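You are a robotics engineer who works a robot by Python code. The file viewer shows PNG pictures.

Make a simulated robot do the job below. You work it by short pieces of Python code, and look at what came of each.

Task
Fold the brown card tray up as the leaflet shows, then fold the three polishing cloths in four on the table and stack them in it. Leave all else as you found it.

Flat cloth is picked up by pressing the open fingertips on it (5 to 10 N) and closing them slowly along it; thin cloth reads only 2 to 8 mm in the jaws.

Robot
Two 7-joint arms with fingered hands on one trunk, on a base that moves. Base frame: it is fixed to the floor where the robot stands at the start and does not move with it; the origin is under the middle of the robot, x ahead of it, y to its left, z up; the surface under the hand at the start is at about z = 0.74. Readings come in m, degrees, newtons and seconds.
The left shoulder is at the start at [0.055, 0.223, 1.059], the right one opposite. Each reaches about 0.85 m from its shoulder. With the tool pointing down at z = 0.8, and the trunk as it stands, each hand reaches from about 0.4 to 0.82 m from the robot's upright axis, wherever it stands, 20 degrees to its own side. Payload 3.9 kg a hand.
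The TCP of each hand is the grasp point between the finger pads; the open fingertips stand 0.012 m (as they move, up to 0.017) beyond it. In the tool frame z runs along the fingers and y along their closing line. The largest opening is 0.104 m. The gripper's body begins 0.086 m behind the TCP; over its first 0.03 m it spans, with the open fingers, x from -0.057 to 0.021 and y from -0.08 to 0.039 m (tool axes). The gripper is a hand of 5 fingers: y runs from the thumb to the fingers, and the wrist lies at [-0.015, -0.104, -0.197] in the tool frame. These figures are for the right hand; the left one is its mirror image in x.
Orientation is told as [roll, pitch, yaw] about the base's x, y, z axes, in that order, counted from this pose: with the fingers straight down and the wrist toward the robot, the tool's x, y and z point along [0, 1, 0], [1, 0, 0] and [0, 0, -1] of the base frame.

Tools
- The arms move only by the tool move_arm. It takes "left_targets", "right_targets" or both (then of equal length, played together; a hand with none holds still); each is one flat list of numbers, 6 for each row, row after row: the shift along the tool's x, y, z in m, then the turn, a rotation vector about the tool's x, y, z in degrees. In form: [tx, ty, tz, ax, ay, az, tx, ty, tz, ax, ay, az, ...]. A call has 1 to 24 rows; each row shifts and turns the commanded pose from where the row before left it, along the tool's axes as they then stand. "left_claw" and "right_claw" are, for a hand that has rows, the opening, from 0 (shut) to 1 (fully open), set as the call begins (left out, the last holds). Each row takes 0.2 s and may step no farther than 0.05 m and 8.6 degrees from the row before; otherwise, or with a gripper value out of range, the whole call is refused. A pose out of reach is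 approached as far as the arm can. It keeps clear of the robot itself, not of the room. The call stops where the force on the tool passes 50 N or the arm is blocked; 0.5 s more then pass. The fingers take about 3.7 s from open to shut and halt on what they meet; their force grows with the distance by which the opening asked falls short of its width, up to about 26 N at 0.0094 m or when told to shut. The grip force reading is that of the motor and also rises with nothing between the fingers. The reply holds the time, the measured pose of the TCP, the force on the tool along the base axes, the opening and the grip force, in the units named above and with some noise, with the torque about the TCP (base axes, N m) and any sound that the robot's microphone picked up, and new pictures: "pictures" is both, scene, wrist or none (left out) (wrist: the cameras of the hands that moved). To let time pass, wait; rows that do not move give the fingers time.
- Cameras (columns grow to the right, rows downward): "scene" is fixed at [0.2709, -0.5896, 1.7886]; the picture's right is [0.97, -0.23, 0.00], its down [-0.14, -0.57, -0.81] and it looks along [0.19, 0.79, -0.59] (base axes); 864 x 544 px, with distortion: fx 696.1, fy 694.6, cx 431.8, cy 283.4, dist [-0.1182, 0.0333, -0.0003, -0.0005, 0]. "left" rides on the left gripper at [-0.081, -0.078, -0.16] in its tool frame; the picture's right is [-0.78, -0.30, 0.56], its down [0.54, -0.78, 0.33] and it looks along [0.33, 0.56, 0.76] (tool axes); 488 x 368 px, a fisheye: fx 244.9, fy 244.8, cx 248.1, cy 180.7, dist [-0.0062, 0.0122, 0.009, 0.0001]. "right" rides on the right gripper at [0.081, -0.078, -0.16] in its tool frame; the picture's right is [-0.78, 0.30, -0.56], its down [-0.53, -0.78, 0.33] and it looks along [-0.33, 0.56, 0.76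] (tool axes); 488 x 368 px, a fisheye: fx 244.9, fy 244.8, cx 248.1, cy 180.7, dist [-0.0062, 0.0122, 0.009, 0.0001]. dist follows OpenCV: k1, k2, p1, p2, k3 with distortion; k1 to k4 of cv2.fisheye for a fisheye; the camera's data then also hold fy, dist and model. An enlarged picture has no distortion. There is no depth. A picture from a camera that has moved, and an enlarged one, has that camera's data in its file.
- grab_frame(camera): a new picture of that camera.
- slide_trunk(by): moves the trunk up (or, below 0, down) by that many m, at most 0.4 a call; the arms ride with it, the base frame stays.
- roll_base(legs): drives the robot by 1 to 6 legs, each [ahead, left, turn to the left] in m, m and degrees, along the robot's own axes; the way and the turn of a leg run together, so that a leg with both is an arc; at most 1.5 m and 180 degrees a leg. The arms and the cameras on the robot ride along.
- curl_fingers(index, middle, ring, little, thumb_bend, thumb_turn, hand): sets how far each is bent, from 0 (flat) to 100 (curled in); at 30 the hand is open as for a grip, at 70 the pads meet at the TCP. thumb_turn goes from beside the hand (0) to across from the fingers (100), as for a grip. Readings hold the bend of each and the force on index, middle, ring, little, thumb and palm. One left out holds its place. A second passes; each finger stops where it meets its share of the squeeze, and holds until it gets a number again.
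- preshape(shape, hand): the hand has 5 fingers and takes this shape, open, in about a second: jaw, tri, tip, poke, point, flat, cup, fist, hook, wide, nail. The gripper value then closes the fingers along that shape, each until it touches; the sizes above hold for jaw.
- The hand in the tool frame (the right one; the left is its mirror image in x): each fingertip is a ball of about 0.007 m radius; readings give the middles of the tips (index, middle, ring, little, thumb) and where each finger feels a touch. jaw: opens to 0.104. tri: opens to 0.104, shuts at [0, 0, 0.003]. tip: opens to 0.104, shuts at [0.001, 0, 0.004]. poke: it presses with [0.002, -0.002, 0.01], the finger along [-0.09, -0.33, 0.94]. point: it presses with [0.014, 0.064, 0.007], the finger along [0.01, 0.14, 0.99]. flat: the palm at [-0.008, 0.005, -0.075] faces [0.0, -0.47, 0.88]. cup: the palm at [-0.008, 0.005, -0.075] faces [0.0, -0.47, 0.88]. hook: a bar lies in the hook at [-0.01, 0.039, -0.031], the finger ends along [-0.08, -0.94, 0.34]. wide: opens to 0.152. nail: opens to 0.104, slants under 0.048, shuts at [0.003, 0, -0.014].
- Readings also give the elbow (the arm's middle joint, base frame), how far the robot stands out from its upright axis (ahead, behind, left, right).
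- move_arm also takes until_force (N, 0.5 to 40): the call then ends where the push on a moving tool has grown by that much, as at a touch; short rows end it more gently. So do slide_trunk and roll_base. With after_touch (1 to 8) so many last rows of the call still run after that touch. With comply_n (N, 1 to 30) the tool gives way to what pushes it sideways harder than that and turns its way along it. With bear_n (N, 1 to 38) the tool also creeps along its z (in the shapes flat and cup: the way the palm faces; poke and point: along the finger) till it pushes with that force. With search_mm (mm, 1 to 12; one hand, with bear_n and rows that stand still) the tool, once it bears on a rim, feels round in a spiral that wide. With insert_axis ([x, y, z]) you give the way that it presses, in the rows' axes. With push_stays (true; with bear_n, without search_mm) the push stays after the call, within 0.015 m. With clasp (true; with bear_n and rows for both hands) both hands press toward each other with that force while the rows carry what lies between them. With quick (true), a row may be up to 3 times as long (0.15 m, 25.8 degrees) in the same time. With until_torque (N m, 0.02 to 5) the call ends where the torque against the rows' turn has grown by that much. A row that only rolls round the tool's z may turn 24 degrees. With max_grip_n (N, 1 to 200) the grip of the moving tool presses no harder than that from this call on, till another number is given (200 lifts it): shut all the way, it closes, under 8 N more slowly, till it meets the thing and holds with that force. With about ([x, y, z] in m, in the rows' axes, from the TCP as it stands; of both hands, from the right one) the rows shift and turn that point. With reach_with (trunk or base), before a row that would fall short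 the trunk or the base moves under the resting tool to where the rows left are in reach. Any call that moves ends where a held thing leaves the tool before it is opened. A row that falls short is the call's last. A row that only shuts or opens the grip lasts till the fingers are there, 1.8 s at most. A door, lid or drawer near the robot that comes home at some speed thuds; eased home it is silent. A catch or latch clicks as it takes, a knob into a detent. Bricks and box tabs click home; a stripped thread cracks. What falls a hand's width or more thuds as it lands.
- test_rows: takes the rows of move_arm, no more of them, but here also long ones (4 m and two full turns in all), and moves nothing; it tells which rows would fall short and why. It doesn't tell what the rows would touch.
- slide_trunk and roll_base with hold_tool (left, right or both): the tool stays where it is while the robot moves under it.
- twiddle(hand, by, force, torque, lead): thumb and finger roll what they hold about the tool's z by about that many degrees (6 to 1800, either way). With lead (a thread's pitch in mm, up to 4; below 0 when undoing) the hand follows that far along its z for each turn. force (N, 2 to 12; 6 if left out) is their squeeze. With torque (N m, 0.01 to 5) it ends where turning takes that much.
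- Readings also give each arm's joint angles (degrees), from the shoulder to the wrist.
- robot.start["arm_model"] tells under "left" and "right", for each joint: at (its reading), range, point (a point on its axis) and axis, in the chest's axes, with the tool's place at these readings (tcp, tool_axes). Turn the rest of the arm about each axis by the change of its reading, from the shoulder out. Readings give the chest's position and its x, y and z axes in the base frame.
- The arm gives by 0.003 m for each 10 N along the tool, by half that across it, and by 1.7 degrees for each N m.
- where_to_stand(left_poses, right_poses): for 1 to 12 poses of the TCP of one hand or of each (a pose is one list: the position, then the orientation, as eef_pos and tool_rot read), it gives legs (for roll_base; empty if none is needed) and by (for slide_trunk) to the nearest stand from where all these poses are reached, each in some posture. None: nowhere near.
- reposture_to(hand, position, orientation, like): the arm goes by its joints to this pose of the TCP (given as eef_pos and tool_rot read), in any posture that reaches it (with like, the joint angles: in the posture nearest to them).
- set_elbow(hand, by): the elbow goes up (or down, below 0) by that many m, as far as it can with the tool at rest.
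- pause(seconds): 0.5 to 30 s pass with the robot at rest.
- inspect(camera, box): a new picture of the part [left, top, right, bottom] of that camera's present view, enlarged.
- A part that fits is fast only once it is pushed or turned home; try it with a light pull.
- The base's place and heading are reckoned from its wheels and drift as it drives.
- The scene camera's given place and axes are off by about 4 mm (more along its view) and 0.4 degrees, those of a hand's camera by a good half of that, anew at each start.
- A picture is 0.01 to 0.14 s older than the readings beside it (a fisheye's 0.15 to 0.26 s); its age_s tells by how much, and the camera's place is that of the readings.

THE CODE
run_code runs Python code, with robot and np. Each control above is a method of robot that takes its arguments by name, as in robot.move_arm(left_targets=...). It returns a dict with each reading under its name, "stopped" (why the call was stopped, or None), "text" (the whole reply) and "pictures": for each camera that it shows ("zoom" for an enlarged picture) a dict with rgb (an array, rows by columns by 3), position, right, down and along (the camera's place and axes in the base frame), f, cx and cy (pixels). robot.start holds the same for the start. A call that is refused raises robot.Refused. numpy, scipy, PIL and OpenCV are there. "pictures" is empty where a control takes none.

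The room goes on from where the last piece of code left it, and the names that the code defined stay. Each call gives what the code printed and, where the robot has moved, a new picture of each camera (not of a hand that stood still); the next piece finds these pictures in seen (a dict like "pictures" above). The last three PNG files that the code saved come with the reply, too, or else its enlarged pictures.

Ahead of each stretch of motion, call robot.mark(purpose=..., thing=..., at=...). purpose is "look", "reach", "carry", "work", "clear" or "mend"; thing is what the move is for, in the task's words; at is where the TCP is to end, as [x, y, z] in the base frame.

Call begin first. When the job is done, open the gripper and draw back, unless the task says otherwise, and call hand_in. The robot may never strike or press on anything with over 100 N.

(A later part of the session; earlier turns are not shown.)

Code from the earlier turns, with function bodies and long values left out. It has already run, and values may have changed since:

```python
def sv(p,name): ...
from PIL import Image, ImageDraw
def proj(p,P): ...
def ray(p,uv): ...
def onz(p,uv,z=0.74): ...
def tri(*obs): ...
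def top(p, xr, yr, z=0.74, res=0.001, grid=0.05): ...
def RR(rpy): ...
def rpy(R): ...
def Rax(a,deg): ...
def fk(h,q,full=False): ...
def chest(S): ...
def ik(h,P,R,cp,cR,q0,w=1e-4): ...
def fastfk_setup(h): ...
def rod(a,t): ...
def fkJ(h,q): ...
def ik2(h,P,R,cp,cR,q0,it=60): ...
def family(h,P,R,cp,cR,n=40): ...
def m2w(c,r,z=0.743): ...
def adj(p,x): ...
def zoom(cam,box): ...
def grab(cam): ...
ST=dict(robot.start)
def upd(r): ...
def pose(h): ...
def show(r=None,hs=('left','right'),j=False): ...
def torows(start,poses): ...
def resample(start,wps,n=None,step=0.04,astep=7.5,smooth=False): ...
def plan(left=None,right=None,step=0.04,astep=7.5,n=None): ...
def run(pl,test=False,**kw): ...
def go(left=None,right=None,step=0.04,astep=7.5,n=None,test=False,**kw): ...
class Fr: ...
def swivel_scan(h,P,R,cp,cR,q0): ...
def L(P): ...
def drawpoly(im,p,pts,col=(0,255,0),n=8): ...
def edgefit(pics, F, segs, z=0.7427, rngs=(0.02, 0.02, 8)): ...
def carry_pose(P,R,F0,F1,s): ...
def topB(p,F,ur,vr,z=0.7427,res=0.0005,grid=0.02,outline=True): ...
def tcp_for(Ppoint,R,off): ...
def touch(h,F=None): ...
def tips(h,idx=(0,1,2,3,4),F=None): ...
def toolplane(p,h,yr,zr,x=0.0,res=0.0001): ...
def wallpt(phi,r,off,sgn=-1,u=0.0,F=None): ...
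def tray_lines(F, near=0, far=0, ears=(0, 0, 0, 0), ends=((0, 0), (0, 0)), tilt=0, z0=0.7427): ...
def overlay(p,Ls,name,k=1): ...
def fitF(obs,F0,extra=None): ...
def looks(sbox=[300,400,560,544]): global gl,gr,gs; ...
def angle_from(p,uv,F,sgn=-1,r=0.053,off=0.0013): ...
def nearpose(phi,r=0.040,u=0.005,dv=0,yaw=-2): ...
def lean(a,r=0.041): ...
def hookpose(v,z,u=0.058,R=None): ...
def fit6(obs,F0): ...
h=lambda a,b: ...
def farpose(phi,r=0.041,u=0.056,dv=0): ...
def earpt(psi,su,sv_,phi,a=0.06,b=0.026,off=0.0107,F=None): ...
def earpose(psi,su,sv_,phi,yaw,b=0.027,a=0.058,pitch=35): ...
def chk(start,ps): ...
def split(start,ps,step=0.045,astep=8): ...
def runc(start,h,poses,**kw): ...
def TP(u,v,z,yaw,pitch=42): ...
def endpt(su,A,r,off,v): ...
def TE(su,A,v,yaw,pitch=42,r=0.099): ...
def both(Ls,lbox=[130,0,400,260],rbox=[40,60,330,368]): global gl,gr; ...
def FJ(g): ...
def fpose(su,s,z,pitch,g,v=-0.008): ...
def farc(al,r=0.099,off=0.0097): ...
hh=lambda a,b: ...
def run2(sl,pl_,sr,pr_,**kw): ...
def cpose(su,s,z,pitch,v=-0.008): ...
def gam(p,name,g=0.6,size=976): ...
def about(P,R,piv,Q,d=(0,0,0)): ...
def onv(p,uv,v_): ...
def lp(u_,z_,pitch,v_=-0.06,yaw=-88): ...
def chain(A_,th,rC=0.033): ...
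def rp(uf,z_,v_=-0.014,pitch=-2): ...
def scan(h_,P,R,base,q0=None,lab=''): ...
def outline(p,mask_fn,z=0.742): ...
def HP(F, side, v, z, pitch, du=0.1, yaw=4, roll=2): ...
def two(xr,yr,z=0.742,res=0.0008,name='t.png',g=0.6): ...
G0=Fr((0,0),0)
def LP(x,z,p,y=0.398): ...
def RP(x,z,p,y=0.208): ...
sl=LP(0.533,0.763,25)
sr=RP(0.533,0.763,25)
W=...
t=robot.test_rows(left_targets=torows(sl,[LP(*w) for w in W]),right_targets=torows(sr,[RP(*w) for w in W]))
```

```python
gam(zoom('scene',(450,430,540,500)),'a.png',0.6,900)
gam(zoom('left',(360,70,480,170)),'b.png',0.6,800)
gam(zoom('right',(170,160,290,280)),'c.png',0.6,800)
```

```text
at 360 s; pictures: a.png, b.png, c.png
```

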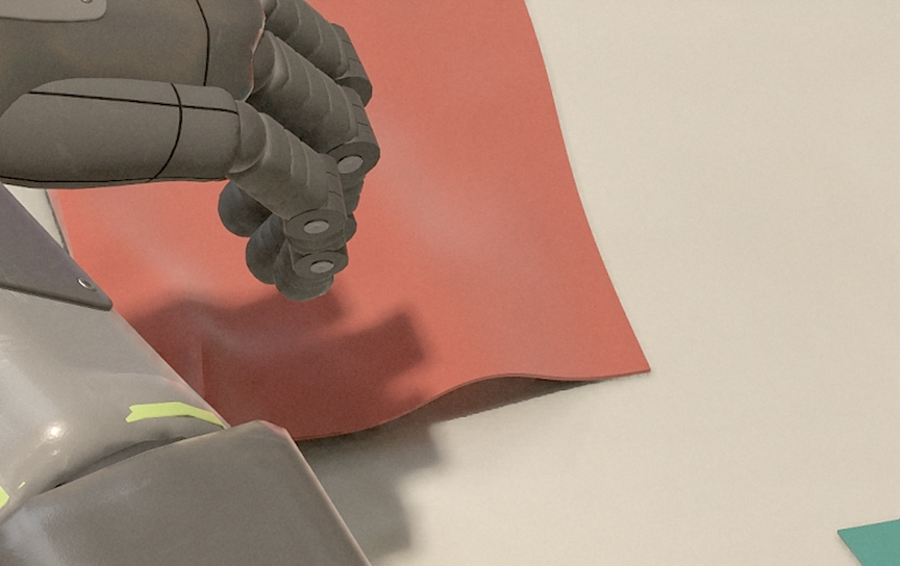

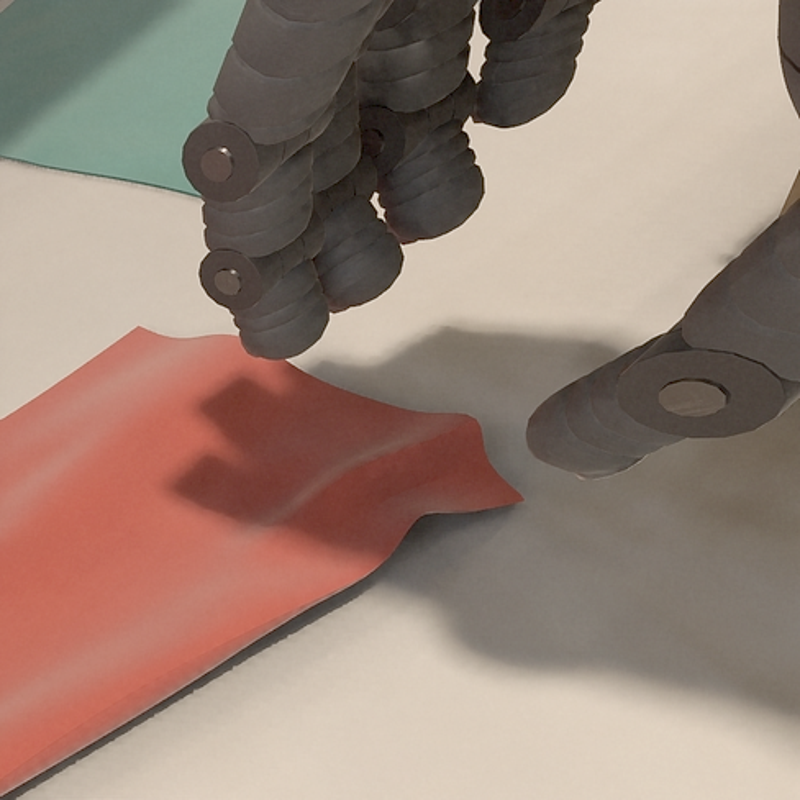

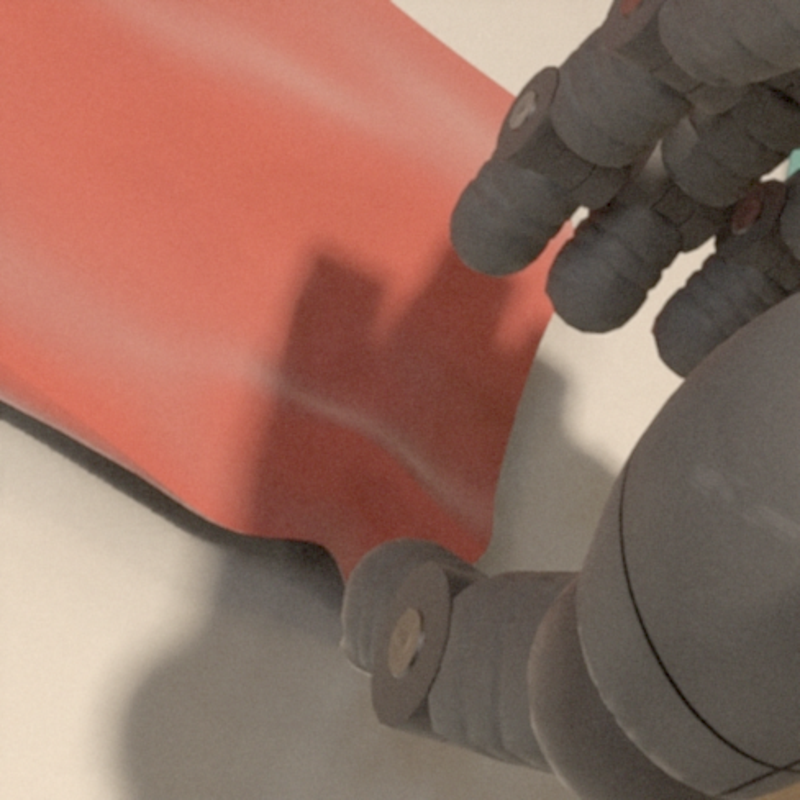

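```python
ims=[zoom('scene',(480,462,525,492))['rgb'].astype(float) for i in range(6)]
m=np.mean(ims,0); Image.fromarray(np.clip(255*(m/160)**0.6,0,255).astype(np.uint8)).save('a.png')
gam(zoom('scene',(415,370,505,450)),'b.png',0.8,900)
gam(zoom('right',(20,60,260,260)),'c.png',1.0,900)
```

```text
at 360 s; pictures: a.png, b.png, c.png
```

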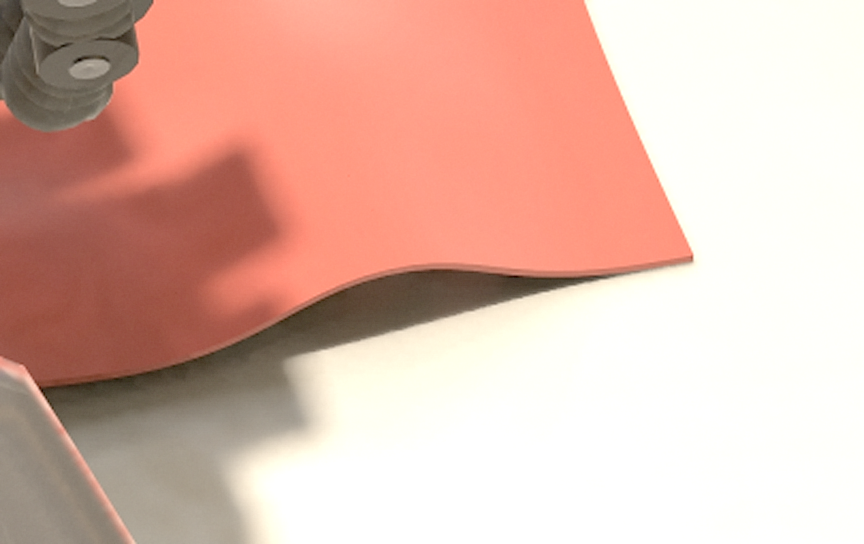

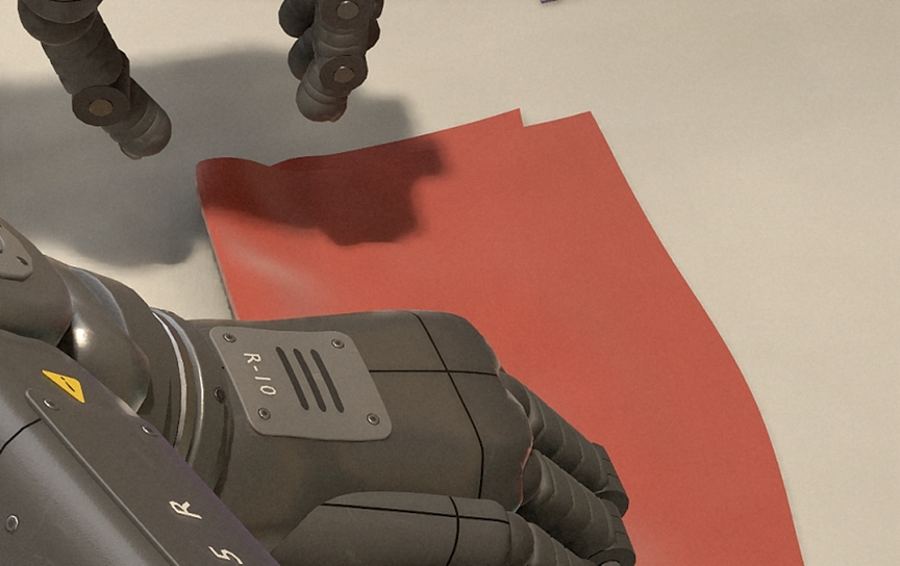

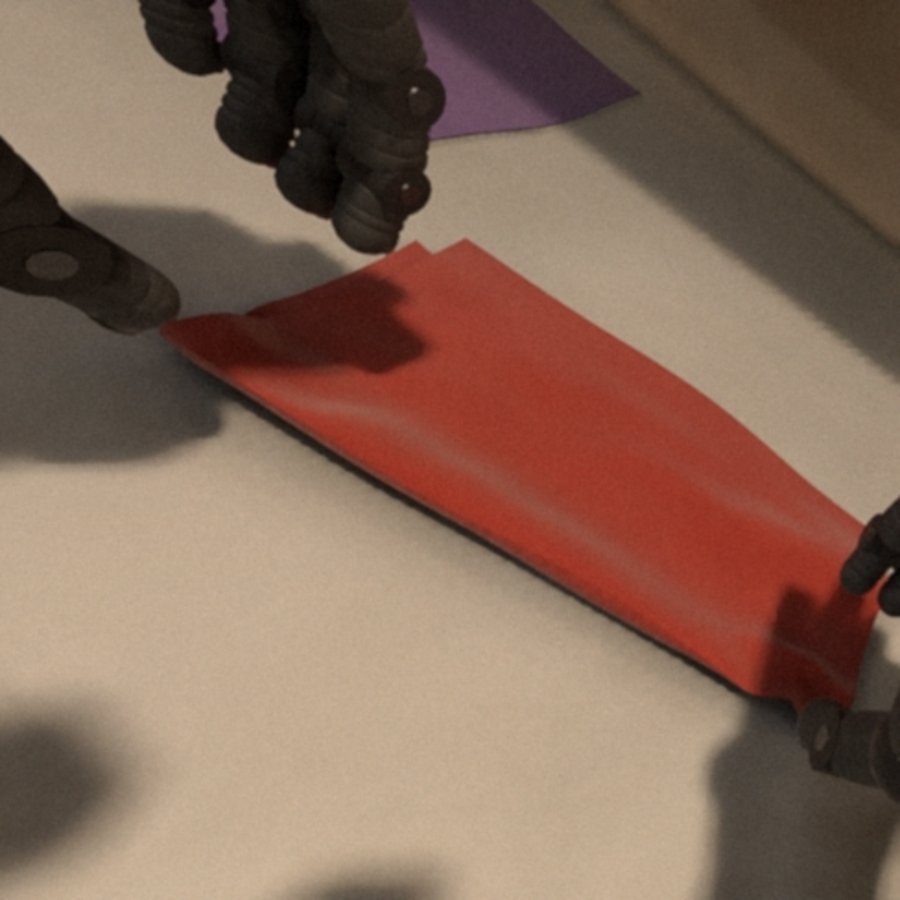

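```python
def R90(x,y,z,p=1,yaw=90,roll=2.5): return (np.array([x,y,z]),G0.R(yaw,p,roll))
Lw=[((0.58,0.47,0.815),G0.R(0,10,-2)),((0.665,0.54,0.81),G0.R(6,6,-2))]
Rw=[((0.55,0.25,0.81),G0.R(50,6,3)),R90(0.572,0.302,0.795,2),R90(0.572,0.306,0.775)]
robot.mark(purpose='reach',thing='red polishing cloth (second fold)',at=[0.572,0.306,0.757])
t=go(left=Lw,right=Rw,n=14,test=True)
if 'every row' in t['text']:
    r=go(left=Lw,right=Rw,n=14,right_claw=0.5,left_claw=0.45)
    show(r,j=True)
    two((0.45,0.75),(0.12,0.50))
    gam(zoom('scene',(400,360,560,520)),'a.png',0.7,900)
```

```text
14 rows; test: every row is in reach
left fingertips at the last pose, as now bent (base frame): [[0.692, 0.536, 0.81], [0.691, 0.553, 0.81], [0.689, 0.569, 0.813], [0.688, 0.584, 0.825], [0.64, 0.537, 0.805]]
right fingertips at the last pose, as now bent (base frame): [[0.567, 0.331, 0.771], [0.584, 0.332, 0.772], [0.601, 0.332, 0.774], [0.616, 0.334, 0.785], [0.572, 0.279, 0.771]]
  > left joints allow a turn about the tool's z of: [130.0, -170.0]
  > right joints allow a turn about the tool's z of: [130.0, -50.0]
left t 363.2 [0.6657, 0.5396, 0.8107] [-2.2, -6.2, 5.7] F [-0.1, 0.1, -0.2] gap 0.0456 ff [0.0, 0.0, 0.1, 0.0, 0.0, 0.1] q [39.0, 47.9, -12.5, 99.3, 40.4, -74.9, 22.1] el [0.267, 0.614, 0.875]
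right t 363.2 [0.5723, 0.3066, 0.7746] [2.5, -0.9, 89.7] F [-0.5, 0.2, -0.1] gap 0.0505 ff [0.0, 0.0, 0.0, 0.1, 0.0, 0.0] q [91.8, 3.4, -95.7, 70.6, 105.7, -48.4, -30.3] el [0.461, -0.072, 1.015]
at 363 s; pictures: scene, right, left, t.png, a.png
```

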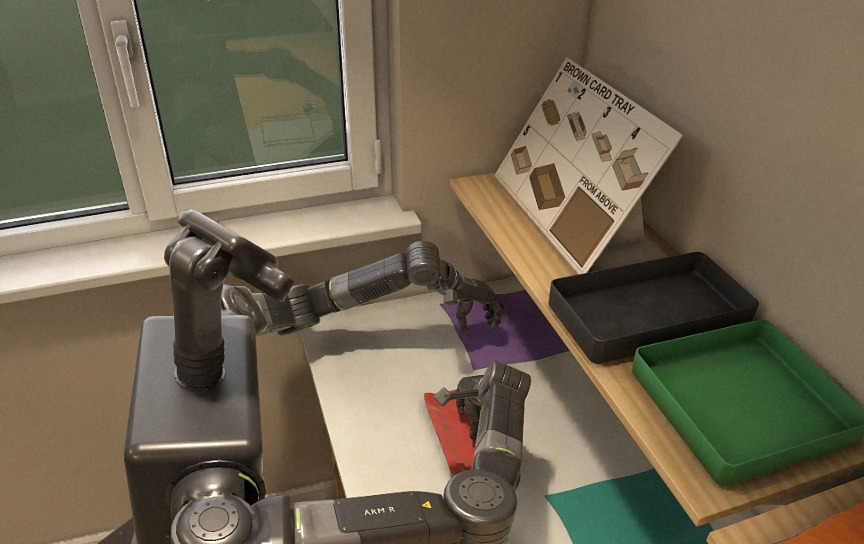

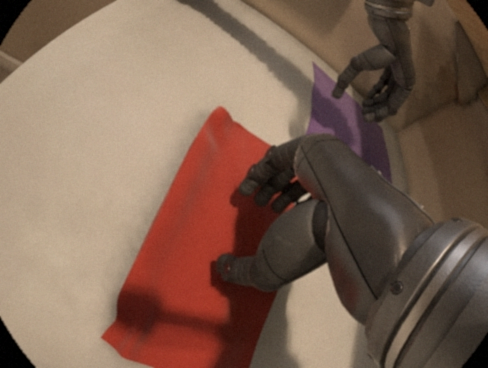

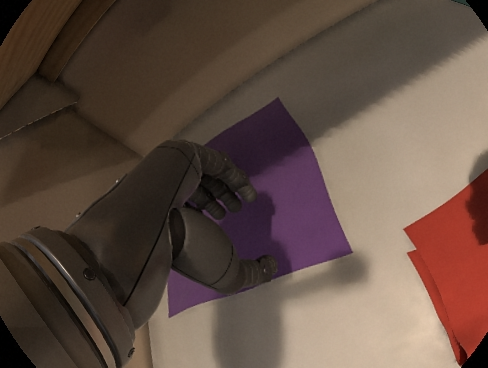

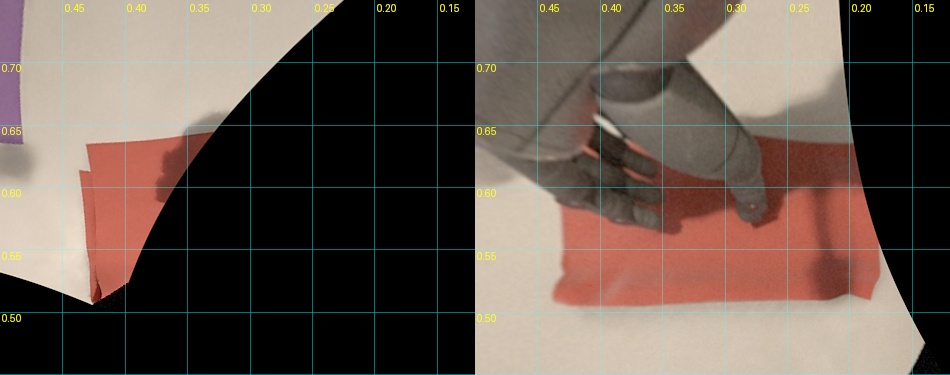

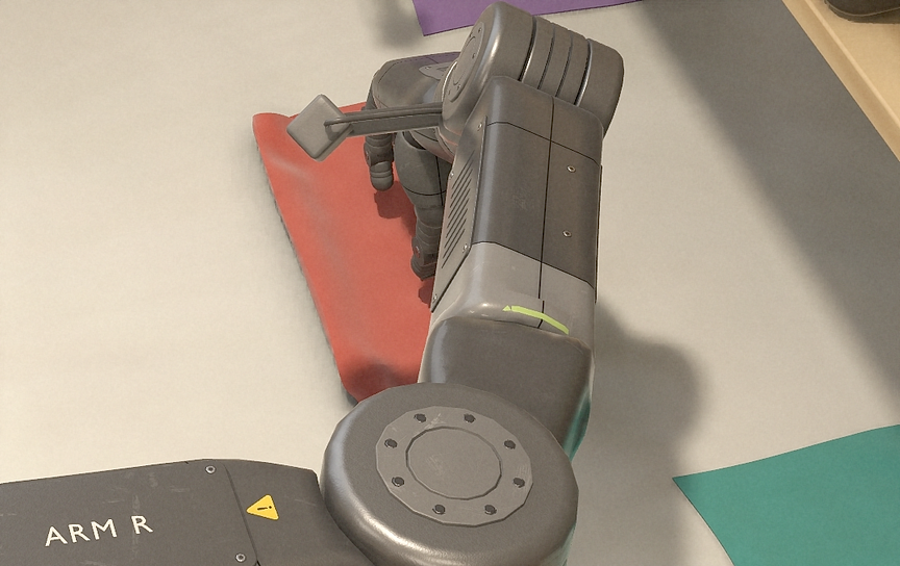

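```python
robot.mark(purpose='reach',thing='red polishing cloth (second fold)',at=[0.568,0.304,0.755])
r=go(right=[R90(0.568,0.304,0.759)],n=2)
T0=np.array(ST['right_torque']); F0=np.array(ST['right_force']); print(T0,F0)
r=upd(robot.move_arm(right_targets=[0.0]*6*4,bear_n=8))
show(r,('right',)); print(ST['right_torque'],ST['right_fingertips'],ST.get('right_touch'))
gam(grab('right'),'a.png',0.7)
```

```text
[-0.05 -0.02  0.  ] [-0.1  0.1  0.4]
  > right joints allow a turn about the tool's z of: [20.0, -50.0]
right t 365.3 [0.5677, 0.3045, 0.7529] [2.4, -0.7, 90.2] F [0.0, -0.2, 9.0] gap 0.052 ff [0.1, 0.1, 0.0, 0.1, 0.0, 0.0]
[-0.29, -0.09, 0.0] [[0.0057, 0.033, 0.0038], [-0.0107, 0.0319, 0.0033], [-0.028, 0.0343, 0.0003], [-0.0431, 0.0344, -0.0121], [0.0003, -0.0347, 0.0036]] [[0.0, 0.002, 0.0104], None, None, None, None]
at 365 s; pictures: scene, right, a.png
```

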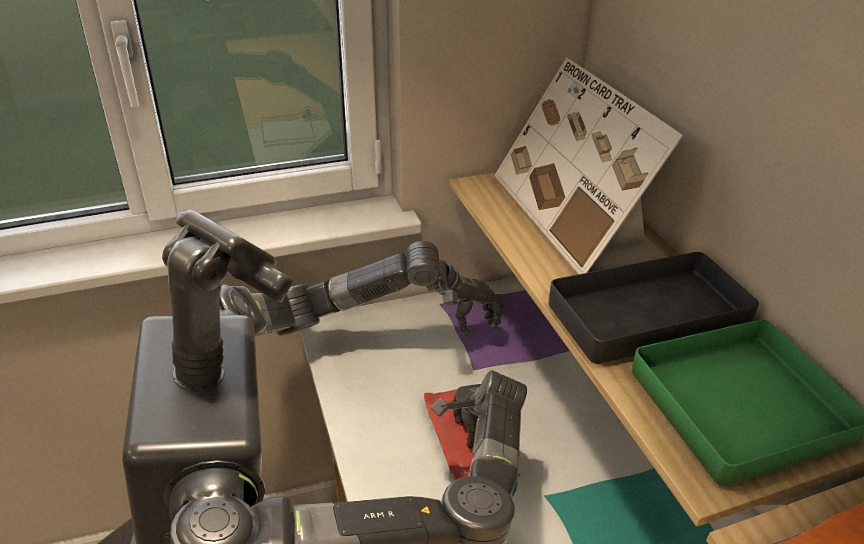

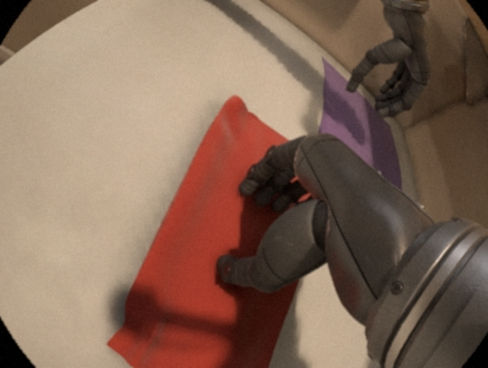

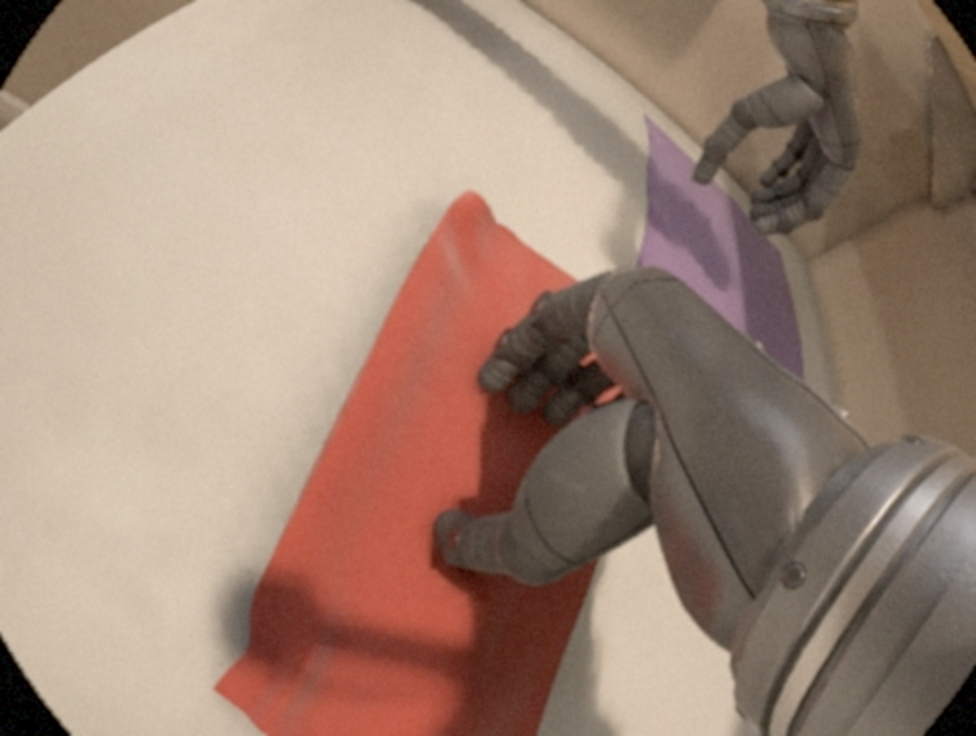

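```python
def cop(h,T0,F0):
    P,R=pose(h); T=np.array(ST[h+'_torque'])-T0; Fz=(np.array(ST[h+'_force'])-F0)
    t=R.T@T; f=R.T@Fz
    return round(-f[2],1), 'cop x,y', np.round([-t[1]/f[2],t[0]/f[2]],4)
print(cop('right',T0,F0))
r=upd(robot.move_arm(right_targets=[0,0,0,1.5,0,0]+[0.0]*6*2,bear_n=8))
show(r,('right',)); print(cop('right',T0,F0),ST['right_fingertips'])
```

```text
(np.float64(8.6), 'cop x,y', array([-0.008 , -0.0279]))
  > right joints allow a turn about the tool's z of: [130.0, -50.0]
right t 366.5 [0.5682, 0.3048, 0.7528] [2.3, 0.1, 90.1] F [0.9, -0.7, 8.1] gap 0.052 ff [0.1, 0.0, 0.1, 0.1, 0.0, 0.1]
(np.float64(7.7), 'cop x,y', array([-0.0117,  0.017 ])) [[0.0057, 0.033, 0.0038], [-0.0098, 0.0327, 0.0036], [-0.028, 0.0343, 0.0003], [-0.0431, 0.0344, -0.0121], [0.0003, -0.0347, 0.0036]]
at 366 s; pictures: scene
```

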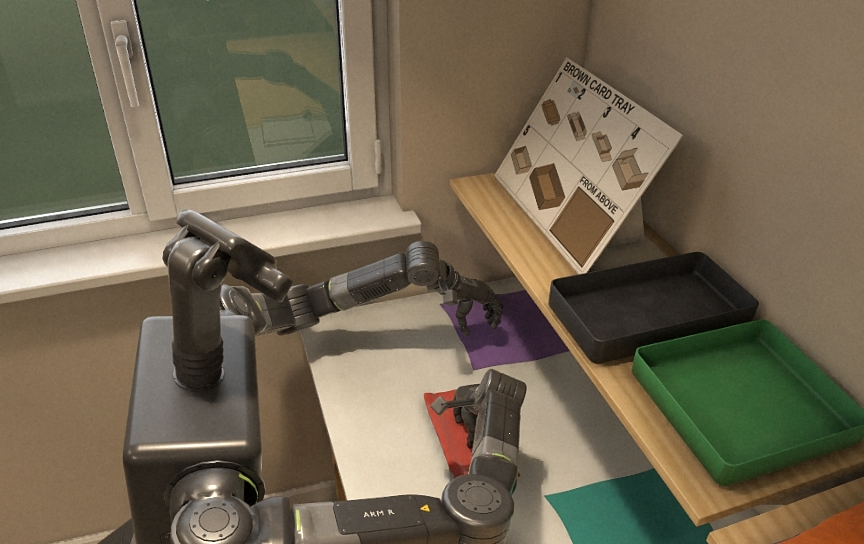

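```python
robot.mark(purpose='work',thing='red polishing cloth (second fold)',at=[0.568,0.304,0.753])
r=upd(robot.move_arm(right_targets=[0,0,0,-0.5,0,0]+[0.0]*6*2,bear_n=9,right_claw=0.36))
show(r,('right',)); print(cop('right',T0,F0),ST['right_fingertips'])
gam(grab('right'),'a.png',0.7)
```

```text
> right joints allow a turn about the tool's z of: [130.0, -50.0]
right t 367.6 [0.5675, 0.3056, 0.7508] [2.3, -0.1, 90.2] F [-0.5, 1.4, 4.9] gap 0.0288 ff [0.0, 0.0, 0.0, 0.1, 0.0, 0.0]
(np.float64(4.5), 'cop x,y', array([-0.0246,  0.0179])) [[0.0058, 0.0137, 0.0015], [-0.0111, 0.0203, 0.0016], [-0.0284, 0.0223, 0.0], [-0.0434, 0.0242, -0.0122], [0.002, -0.0042, -0.0031]]
at 368 s; pictures: scene, right, a.png
```

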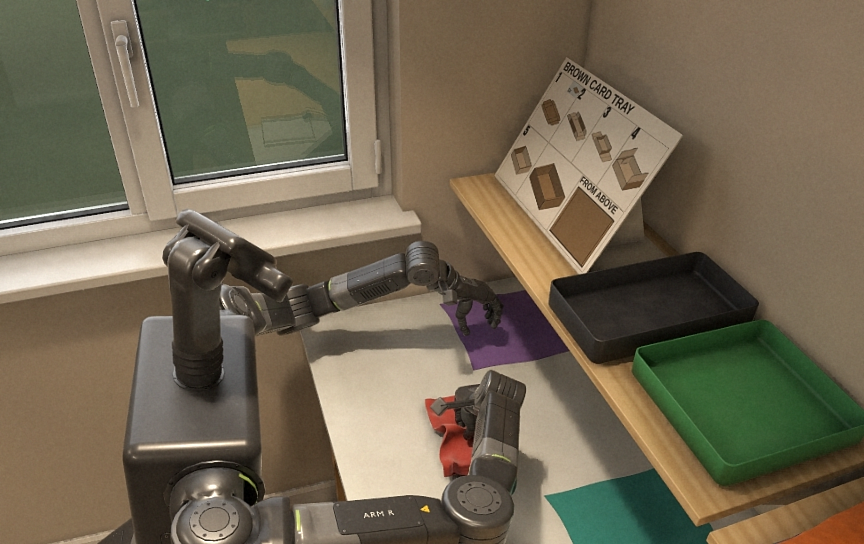

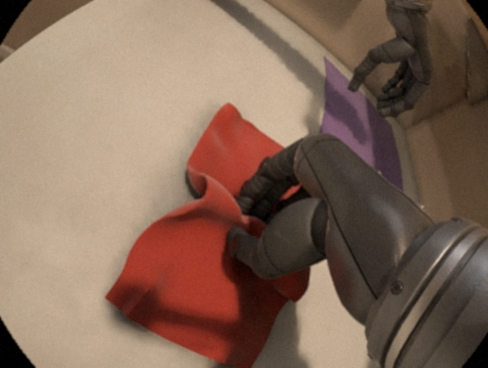

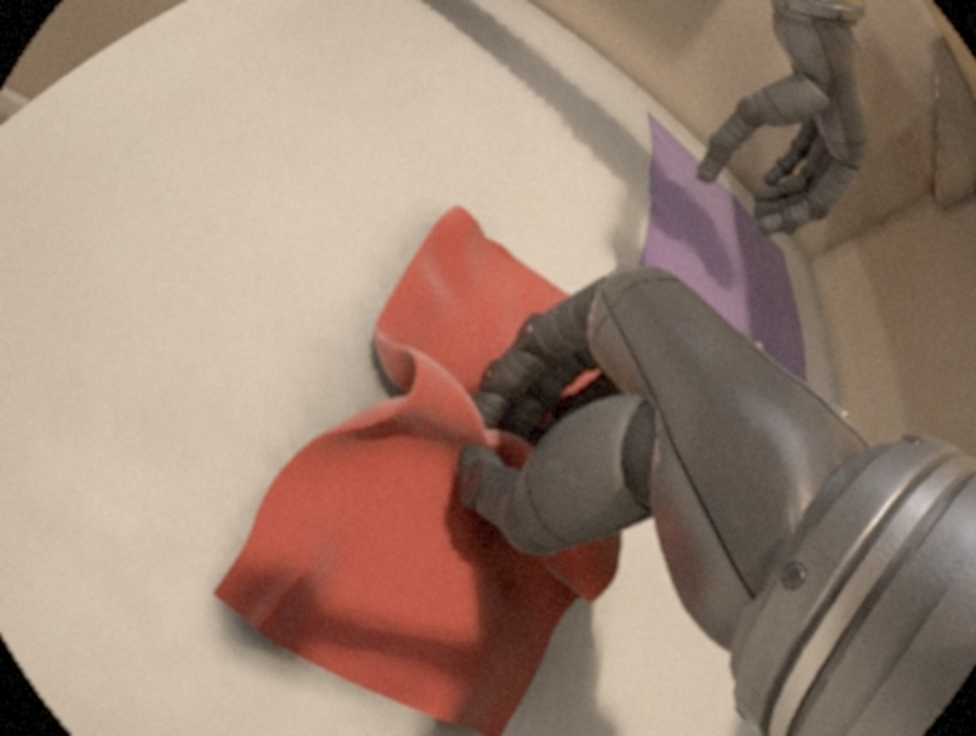

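```python
r=upd(robot.move_arm(right_targets=[0.0]*6*7,bear_n=5,right_claw=0.0))
show(r,('right',)); print(ST['right_fingertips'])
gam(grab('right'),'a.png',0.7)
P,R=pose('right')
r=runc((P-np.array([0,0,0.002]),R),'right',resample((P,R),[R90(0.568,0.308,0.795,2)],4))
show(r,('right',)); print(ST['right_fingertips'])
gam(grab('right'),'b.png',0.7); two((0.45,0.75),(0.12,0.50))
```

```text
> right joints allow a turn about the tool's z of: [130.0, -50.0]
right t 370.4 [0.5669, 0.3048, 0.7527] [2.3, -0.2, 90.1] F [-1.2, 0.6, 5.6] gap 0.0029 ff [0.0, 0.0, 0.0, 0.0, 0.0, 0.0]
[[0.0139, 0.0059, 0.0029], [-0.011, 0.0077, 0.0027], [-0.0276, 0.0034, 0.0], [-0.0431, 0.0049, -0.0117], [0.001, -0.0022, 0.0]]
  > right joints allow a turn about the tool's z of: [140.0, -50.0]
right t 372.3 [0.5685, 0.3076, 0.7941] [2.5, -1.9, 90.0] F [-0.2, 0.0, 0.0] gap 0.0008 ff [0.0, 0.0, 0.0, 0.0, 0.0, 0.0]
[[0.0087, 0.007, 0.0039], [-0.0115, 0.0092, 0.0052], [-0.0276, 0.0016, 0.0008], [-0.0424, 0.0043, -0.0123], [-0.0006, -0.0017, -0.0001]]
at 373 s; pictures: scene, right, a.png, b.png, t.png
```

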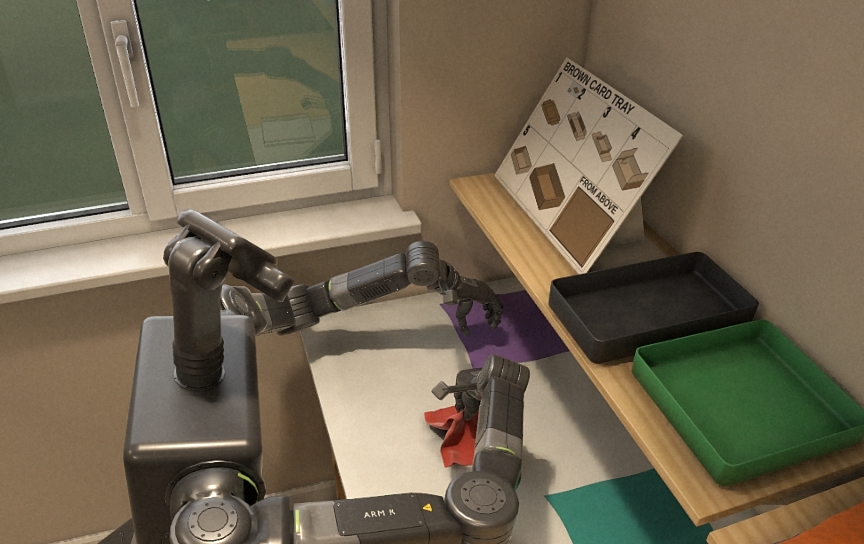

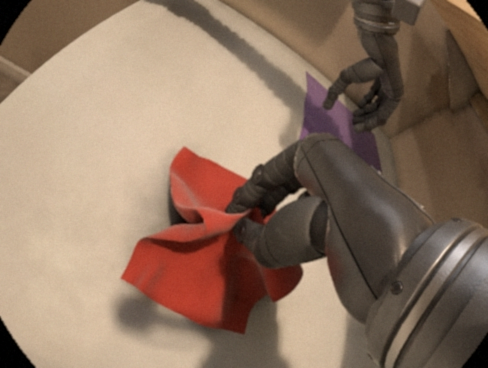

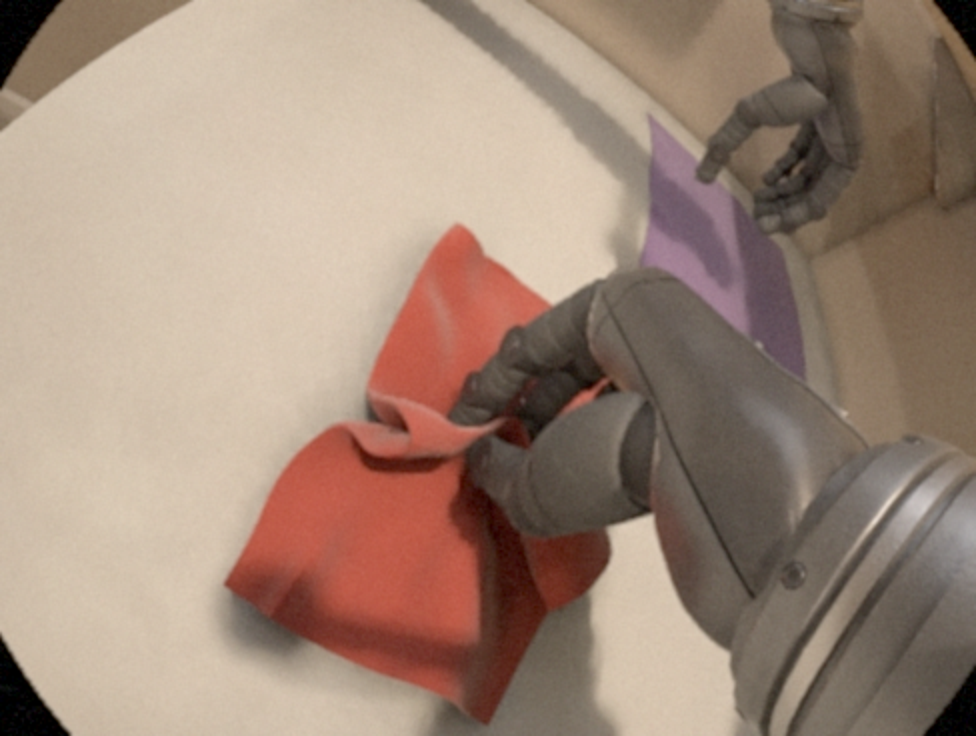

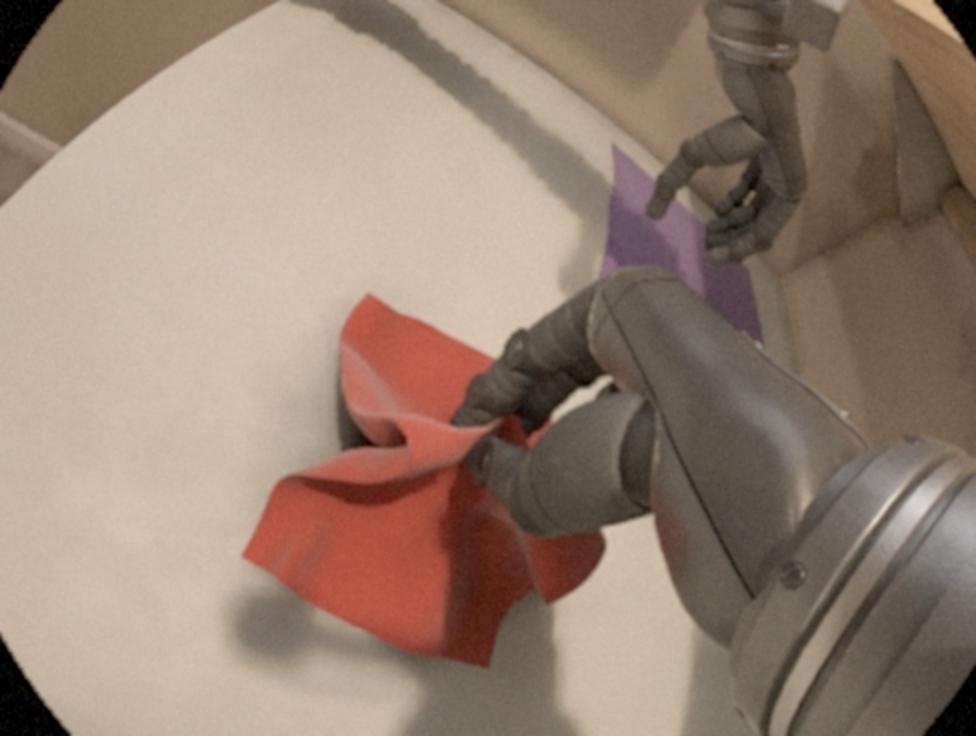

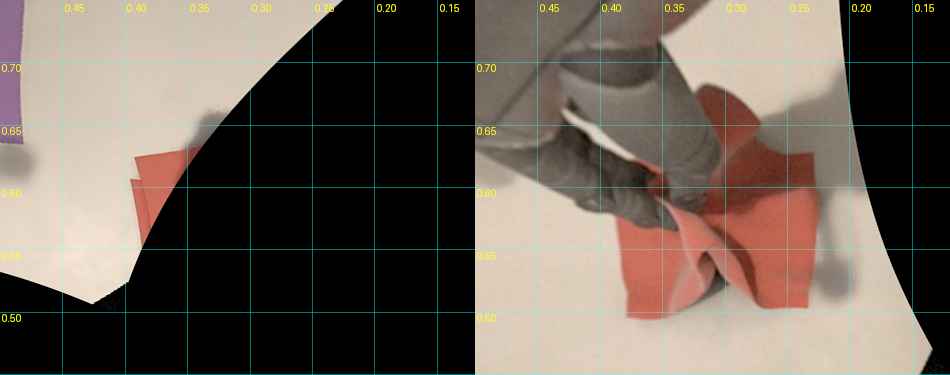

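```python
robot.mark(purpose='work',thing='red polishing cloth (second fold)',at=[0.568,0.35,0.875])
r=go(right=[R90(0.568,0.32,0.835,8),R90(0.568,0.35,0.875,15)],n=6)
show(r,('right',),j=True); print(ST['right_fingertips'])
gam(zoom('right',(100,120,340,340)),'a.png',0.7,800); gam(zoom('scene',(400,340,540,480)),'b.png',0.7,900); gam(zoom('left',(340,120,488,330)),'c.png',0.7,700)
```

```text
> right joints allow a turn about the tool's z of: [20.0, -50.0]
right t 374.3 [0.5686, 0.3499, 0.8757] [2.7, -14.9, 89.9] F [-0.2, 0.1, -0.2] gap 0.0008 ff [0.0, 0.0, 0.0, 0.0, 0.0, 0.1] q [93.2, 4.4, -84.9, 73.8, 109.3, -46.3, -30.8] el [0.4621, -0.078, 1.028]
[[0.0087, 0.007, 0.0039], [-0.0106, 0.0086, 0.0047], [-0.0276, 0.0016, 0.0008], [-0.0424, 0.0043, -0.0123], [-0.0006, -0.0017, -0.0001]]
at 376 s; pictures: scene, right, a.png, b.png, c.png
```

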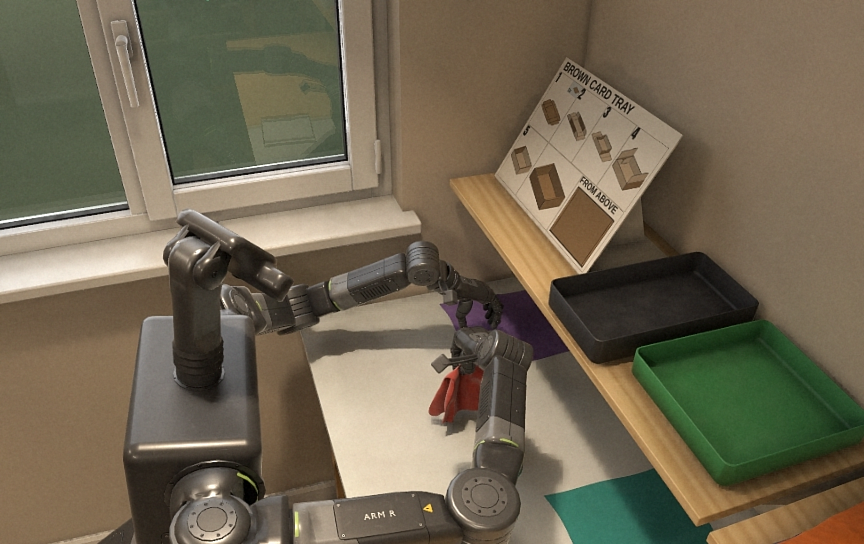

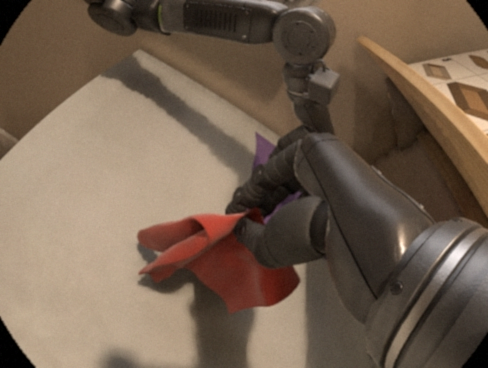

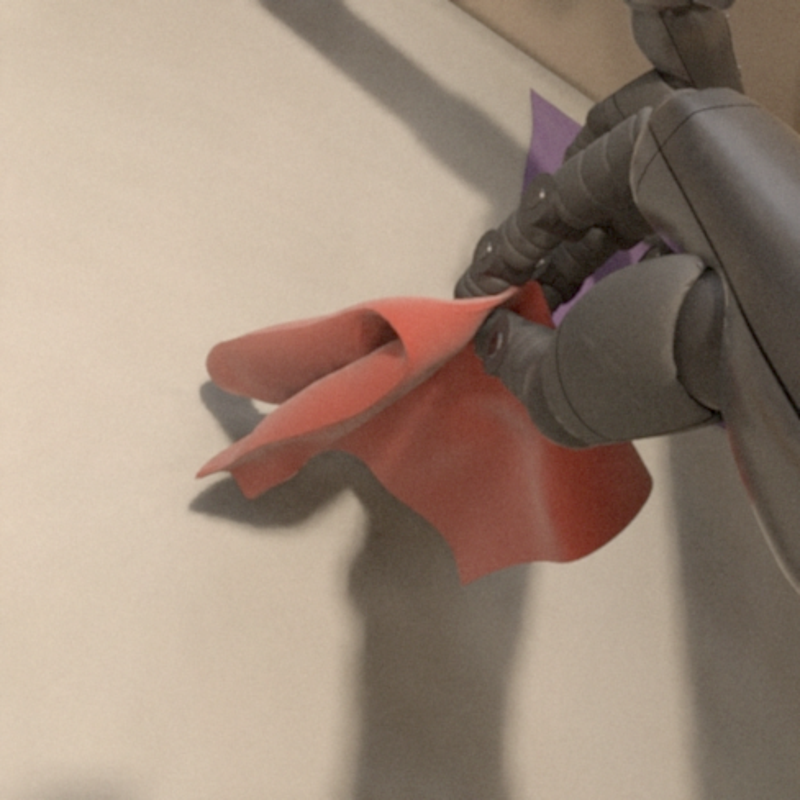

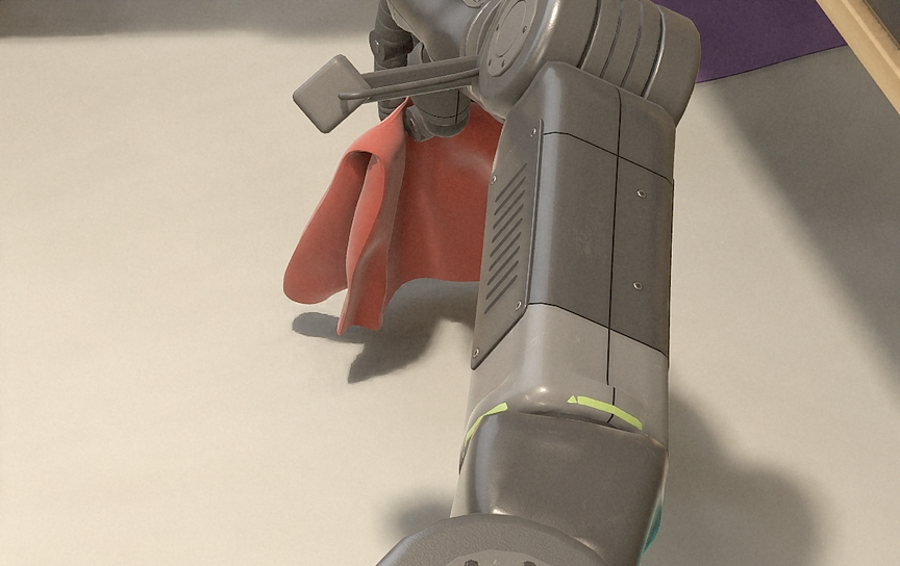

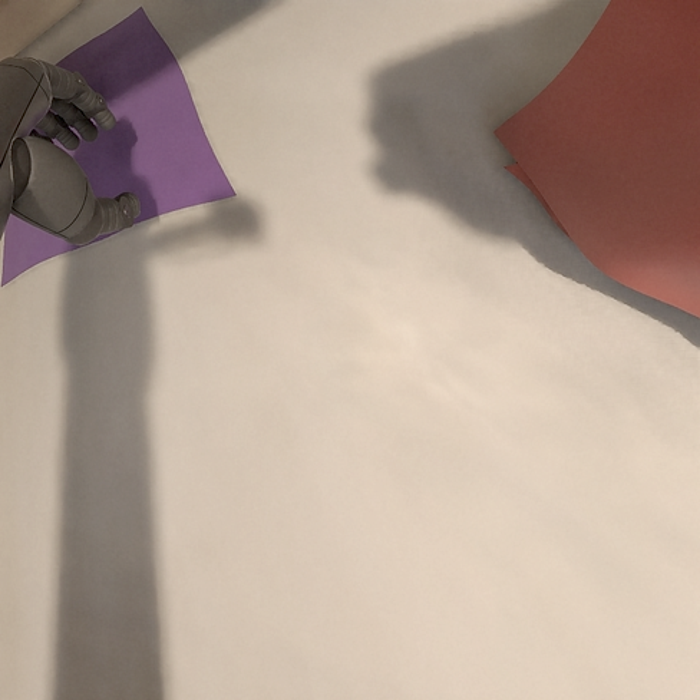

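```python
za=zoom('right',(100,120,340,340)); zb=zoom('scene',(400,340,540,480)); ka=488/800; kb=zb['rgb'].shape[1]/900
A=lambda u,v:(za,(u*ka,v*ka)); Bs=lambda u,v:(zb,(u*kb,v*kb))
print(tri(A(208,365),Bs(286,290)),tri(A(197,475),Bs(340,333)),tri(A(385,300),Bs(350,150)))
Pp=pose('right')[0]
def atdist(p,uv,C,L):
    o,d=ray(p,uv); b=(C-o)@d; c=L*L-np.sum((C-o)**2)+b*b
    return (o+(b+np.sqrt(c))*d).round(3) if c>0 else ('min',round(np.sqrt(L*L-c),3),(o+b*d).round(3))
for uv,Ls in (((465,583),(0.12,0.13)),((650,485),(0.07,0.08,0.09)),((570,560),(0.08,0.09,0.1))):
    print(uv,[atdist(*A(*uv),Pp,L_) for L_ in Ls])
pl=grab('left'); gam(pl,'a.png',0.7); gam(zoom('left',(420,40,488,300)),'c.png',0.7,700)
```

```text
(array([0.5021, 0.3484, 0.777 ]), [np.float64(0.00027567512305400987), np.float64(0.000275675123054081)]) (array([0.5184, 0.3105, 0.7821]), [np.float64(0.0011353120888037375), np.float64(0.001135312088803611)]) (array([0.5296, 0.3358, 0.8776]), [np.float64(8.445780923168674e-05), np.float64(8.445780923180468e-05)])
(465, 583) [array([0.626, 0.313, 0.777]), array([0.632, 0.317, 0.767])]
(650, 485) [array([0.635, 0.329, 0.869]), array([0.646, 0.336, 0.859]), array([0.654, 0.342, 0.85 ])]
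(570, 560) [array([0.628, 0.31 , 0.84 ]), array([0.637, 0.315, 0.828]), array([0.645, 0.32 , 0.818])]
at 376 s; pictures: a.png, c.png
```

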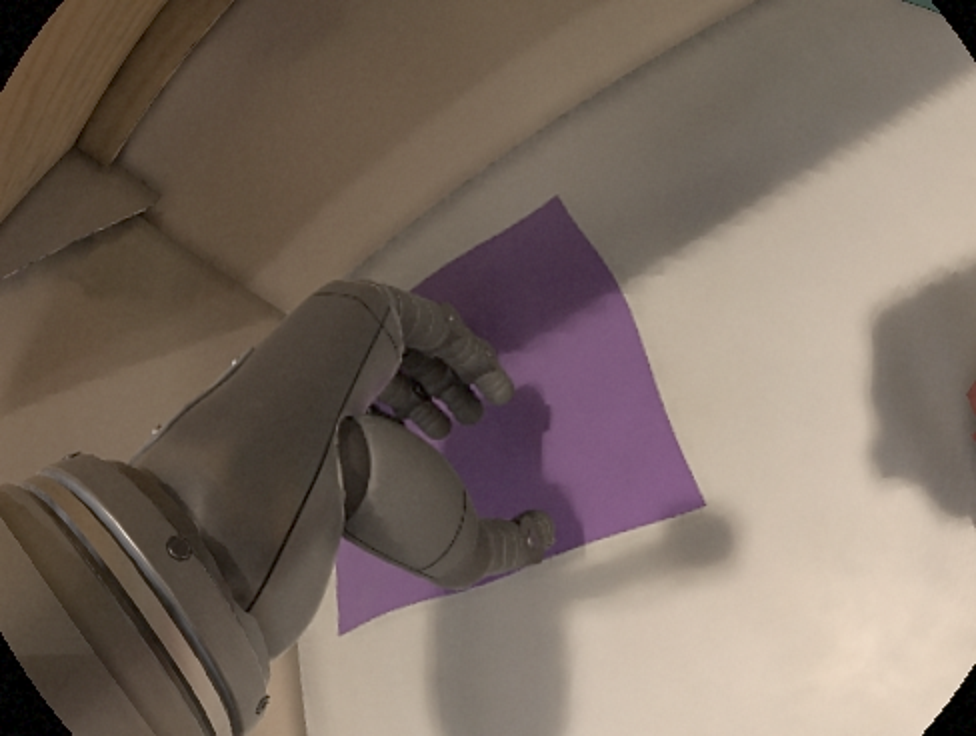

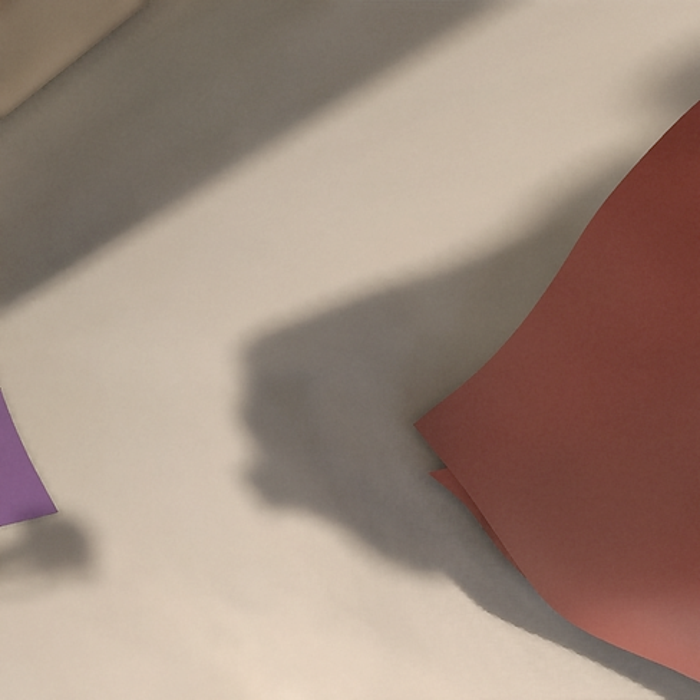

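```python
W=[(0.27,0.865,3),(0.255,0.85,-3),(0.275,0.838,-6),(0.31,0.825,-9),(0.34,0.797,-12),(0.358,0.772,-14),(0.366,0.764,-15)]
Rw=[R90(0.568,y,z,p) for y,z,p in W]
robot.mark(purpose='work',thing='red polishing cloth (second fold)',at=list(Rw[-1][0]))
t=go(right=Rw,n=16,test=True)
if 'every row' in t['text']:
    r=go(right=Rw,n=16)
    show(r,('right',),j=True)
    gam(zoom('right',(80,130,340,368)),'a.png',0.7,800); gam(zoom('scene',(400,360,540,500)),'b.png',0.7,900)
```

```text
16 rows; test: every row is in reach
right fingertips at the last pose, as now bent (base frame): [[0.559, 0.372, 0.758], [0.579, 0.374, 0.756], [0.596, 0.368, 0.762], [0.611, 0.373, 0.772], [0.569, 0.364, 0.764]]
  > right joints allow a turn about the tool's z of: [70.0, 0.0]
right t 379.2 [0.5673, 0.3663, 0.7633] [2.5, 14.8, 90.1] F [-0.5, 0.0, 0.5] gap 0.0006 ff [0.0, 0.1, 0.1, 0.0, 0.1, 0.0] q [90.9, -19.1, -93.1, 44.1, 97.7, -65.4, -29.1] el [0.436, 0.0529, 1.014]
at 379 s; pictures: scene, right, a.png, b.png
```

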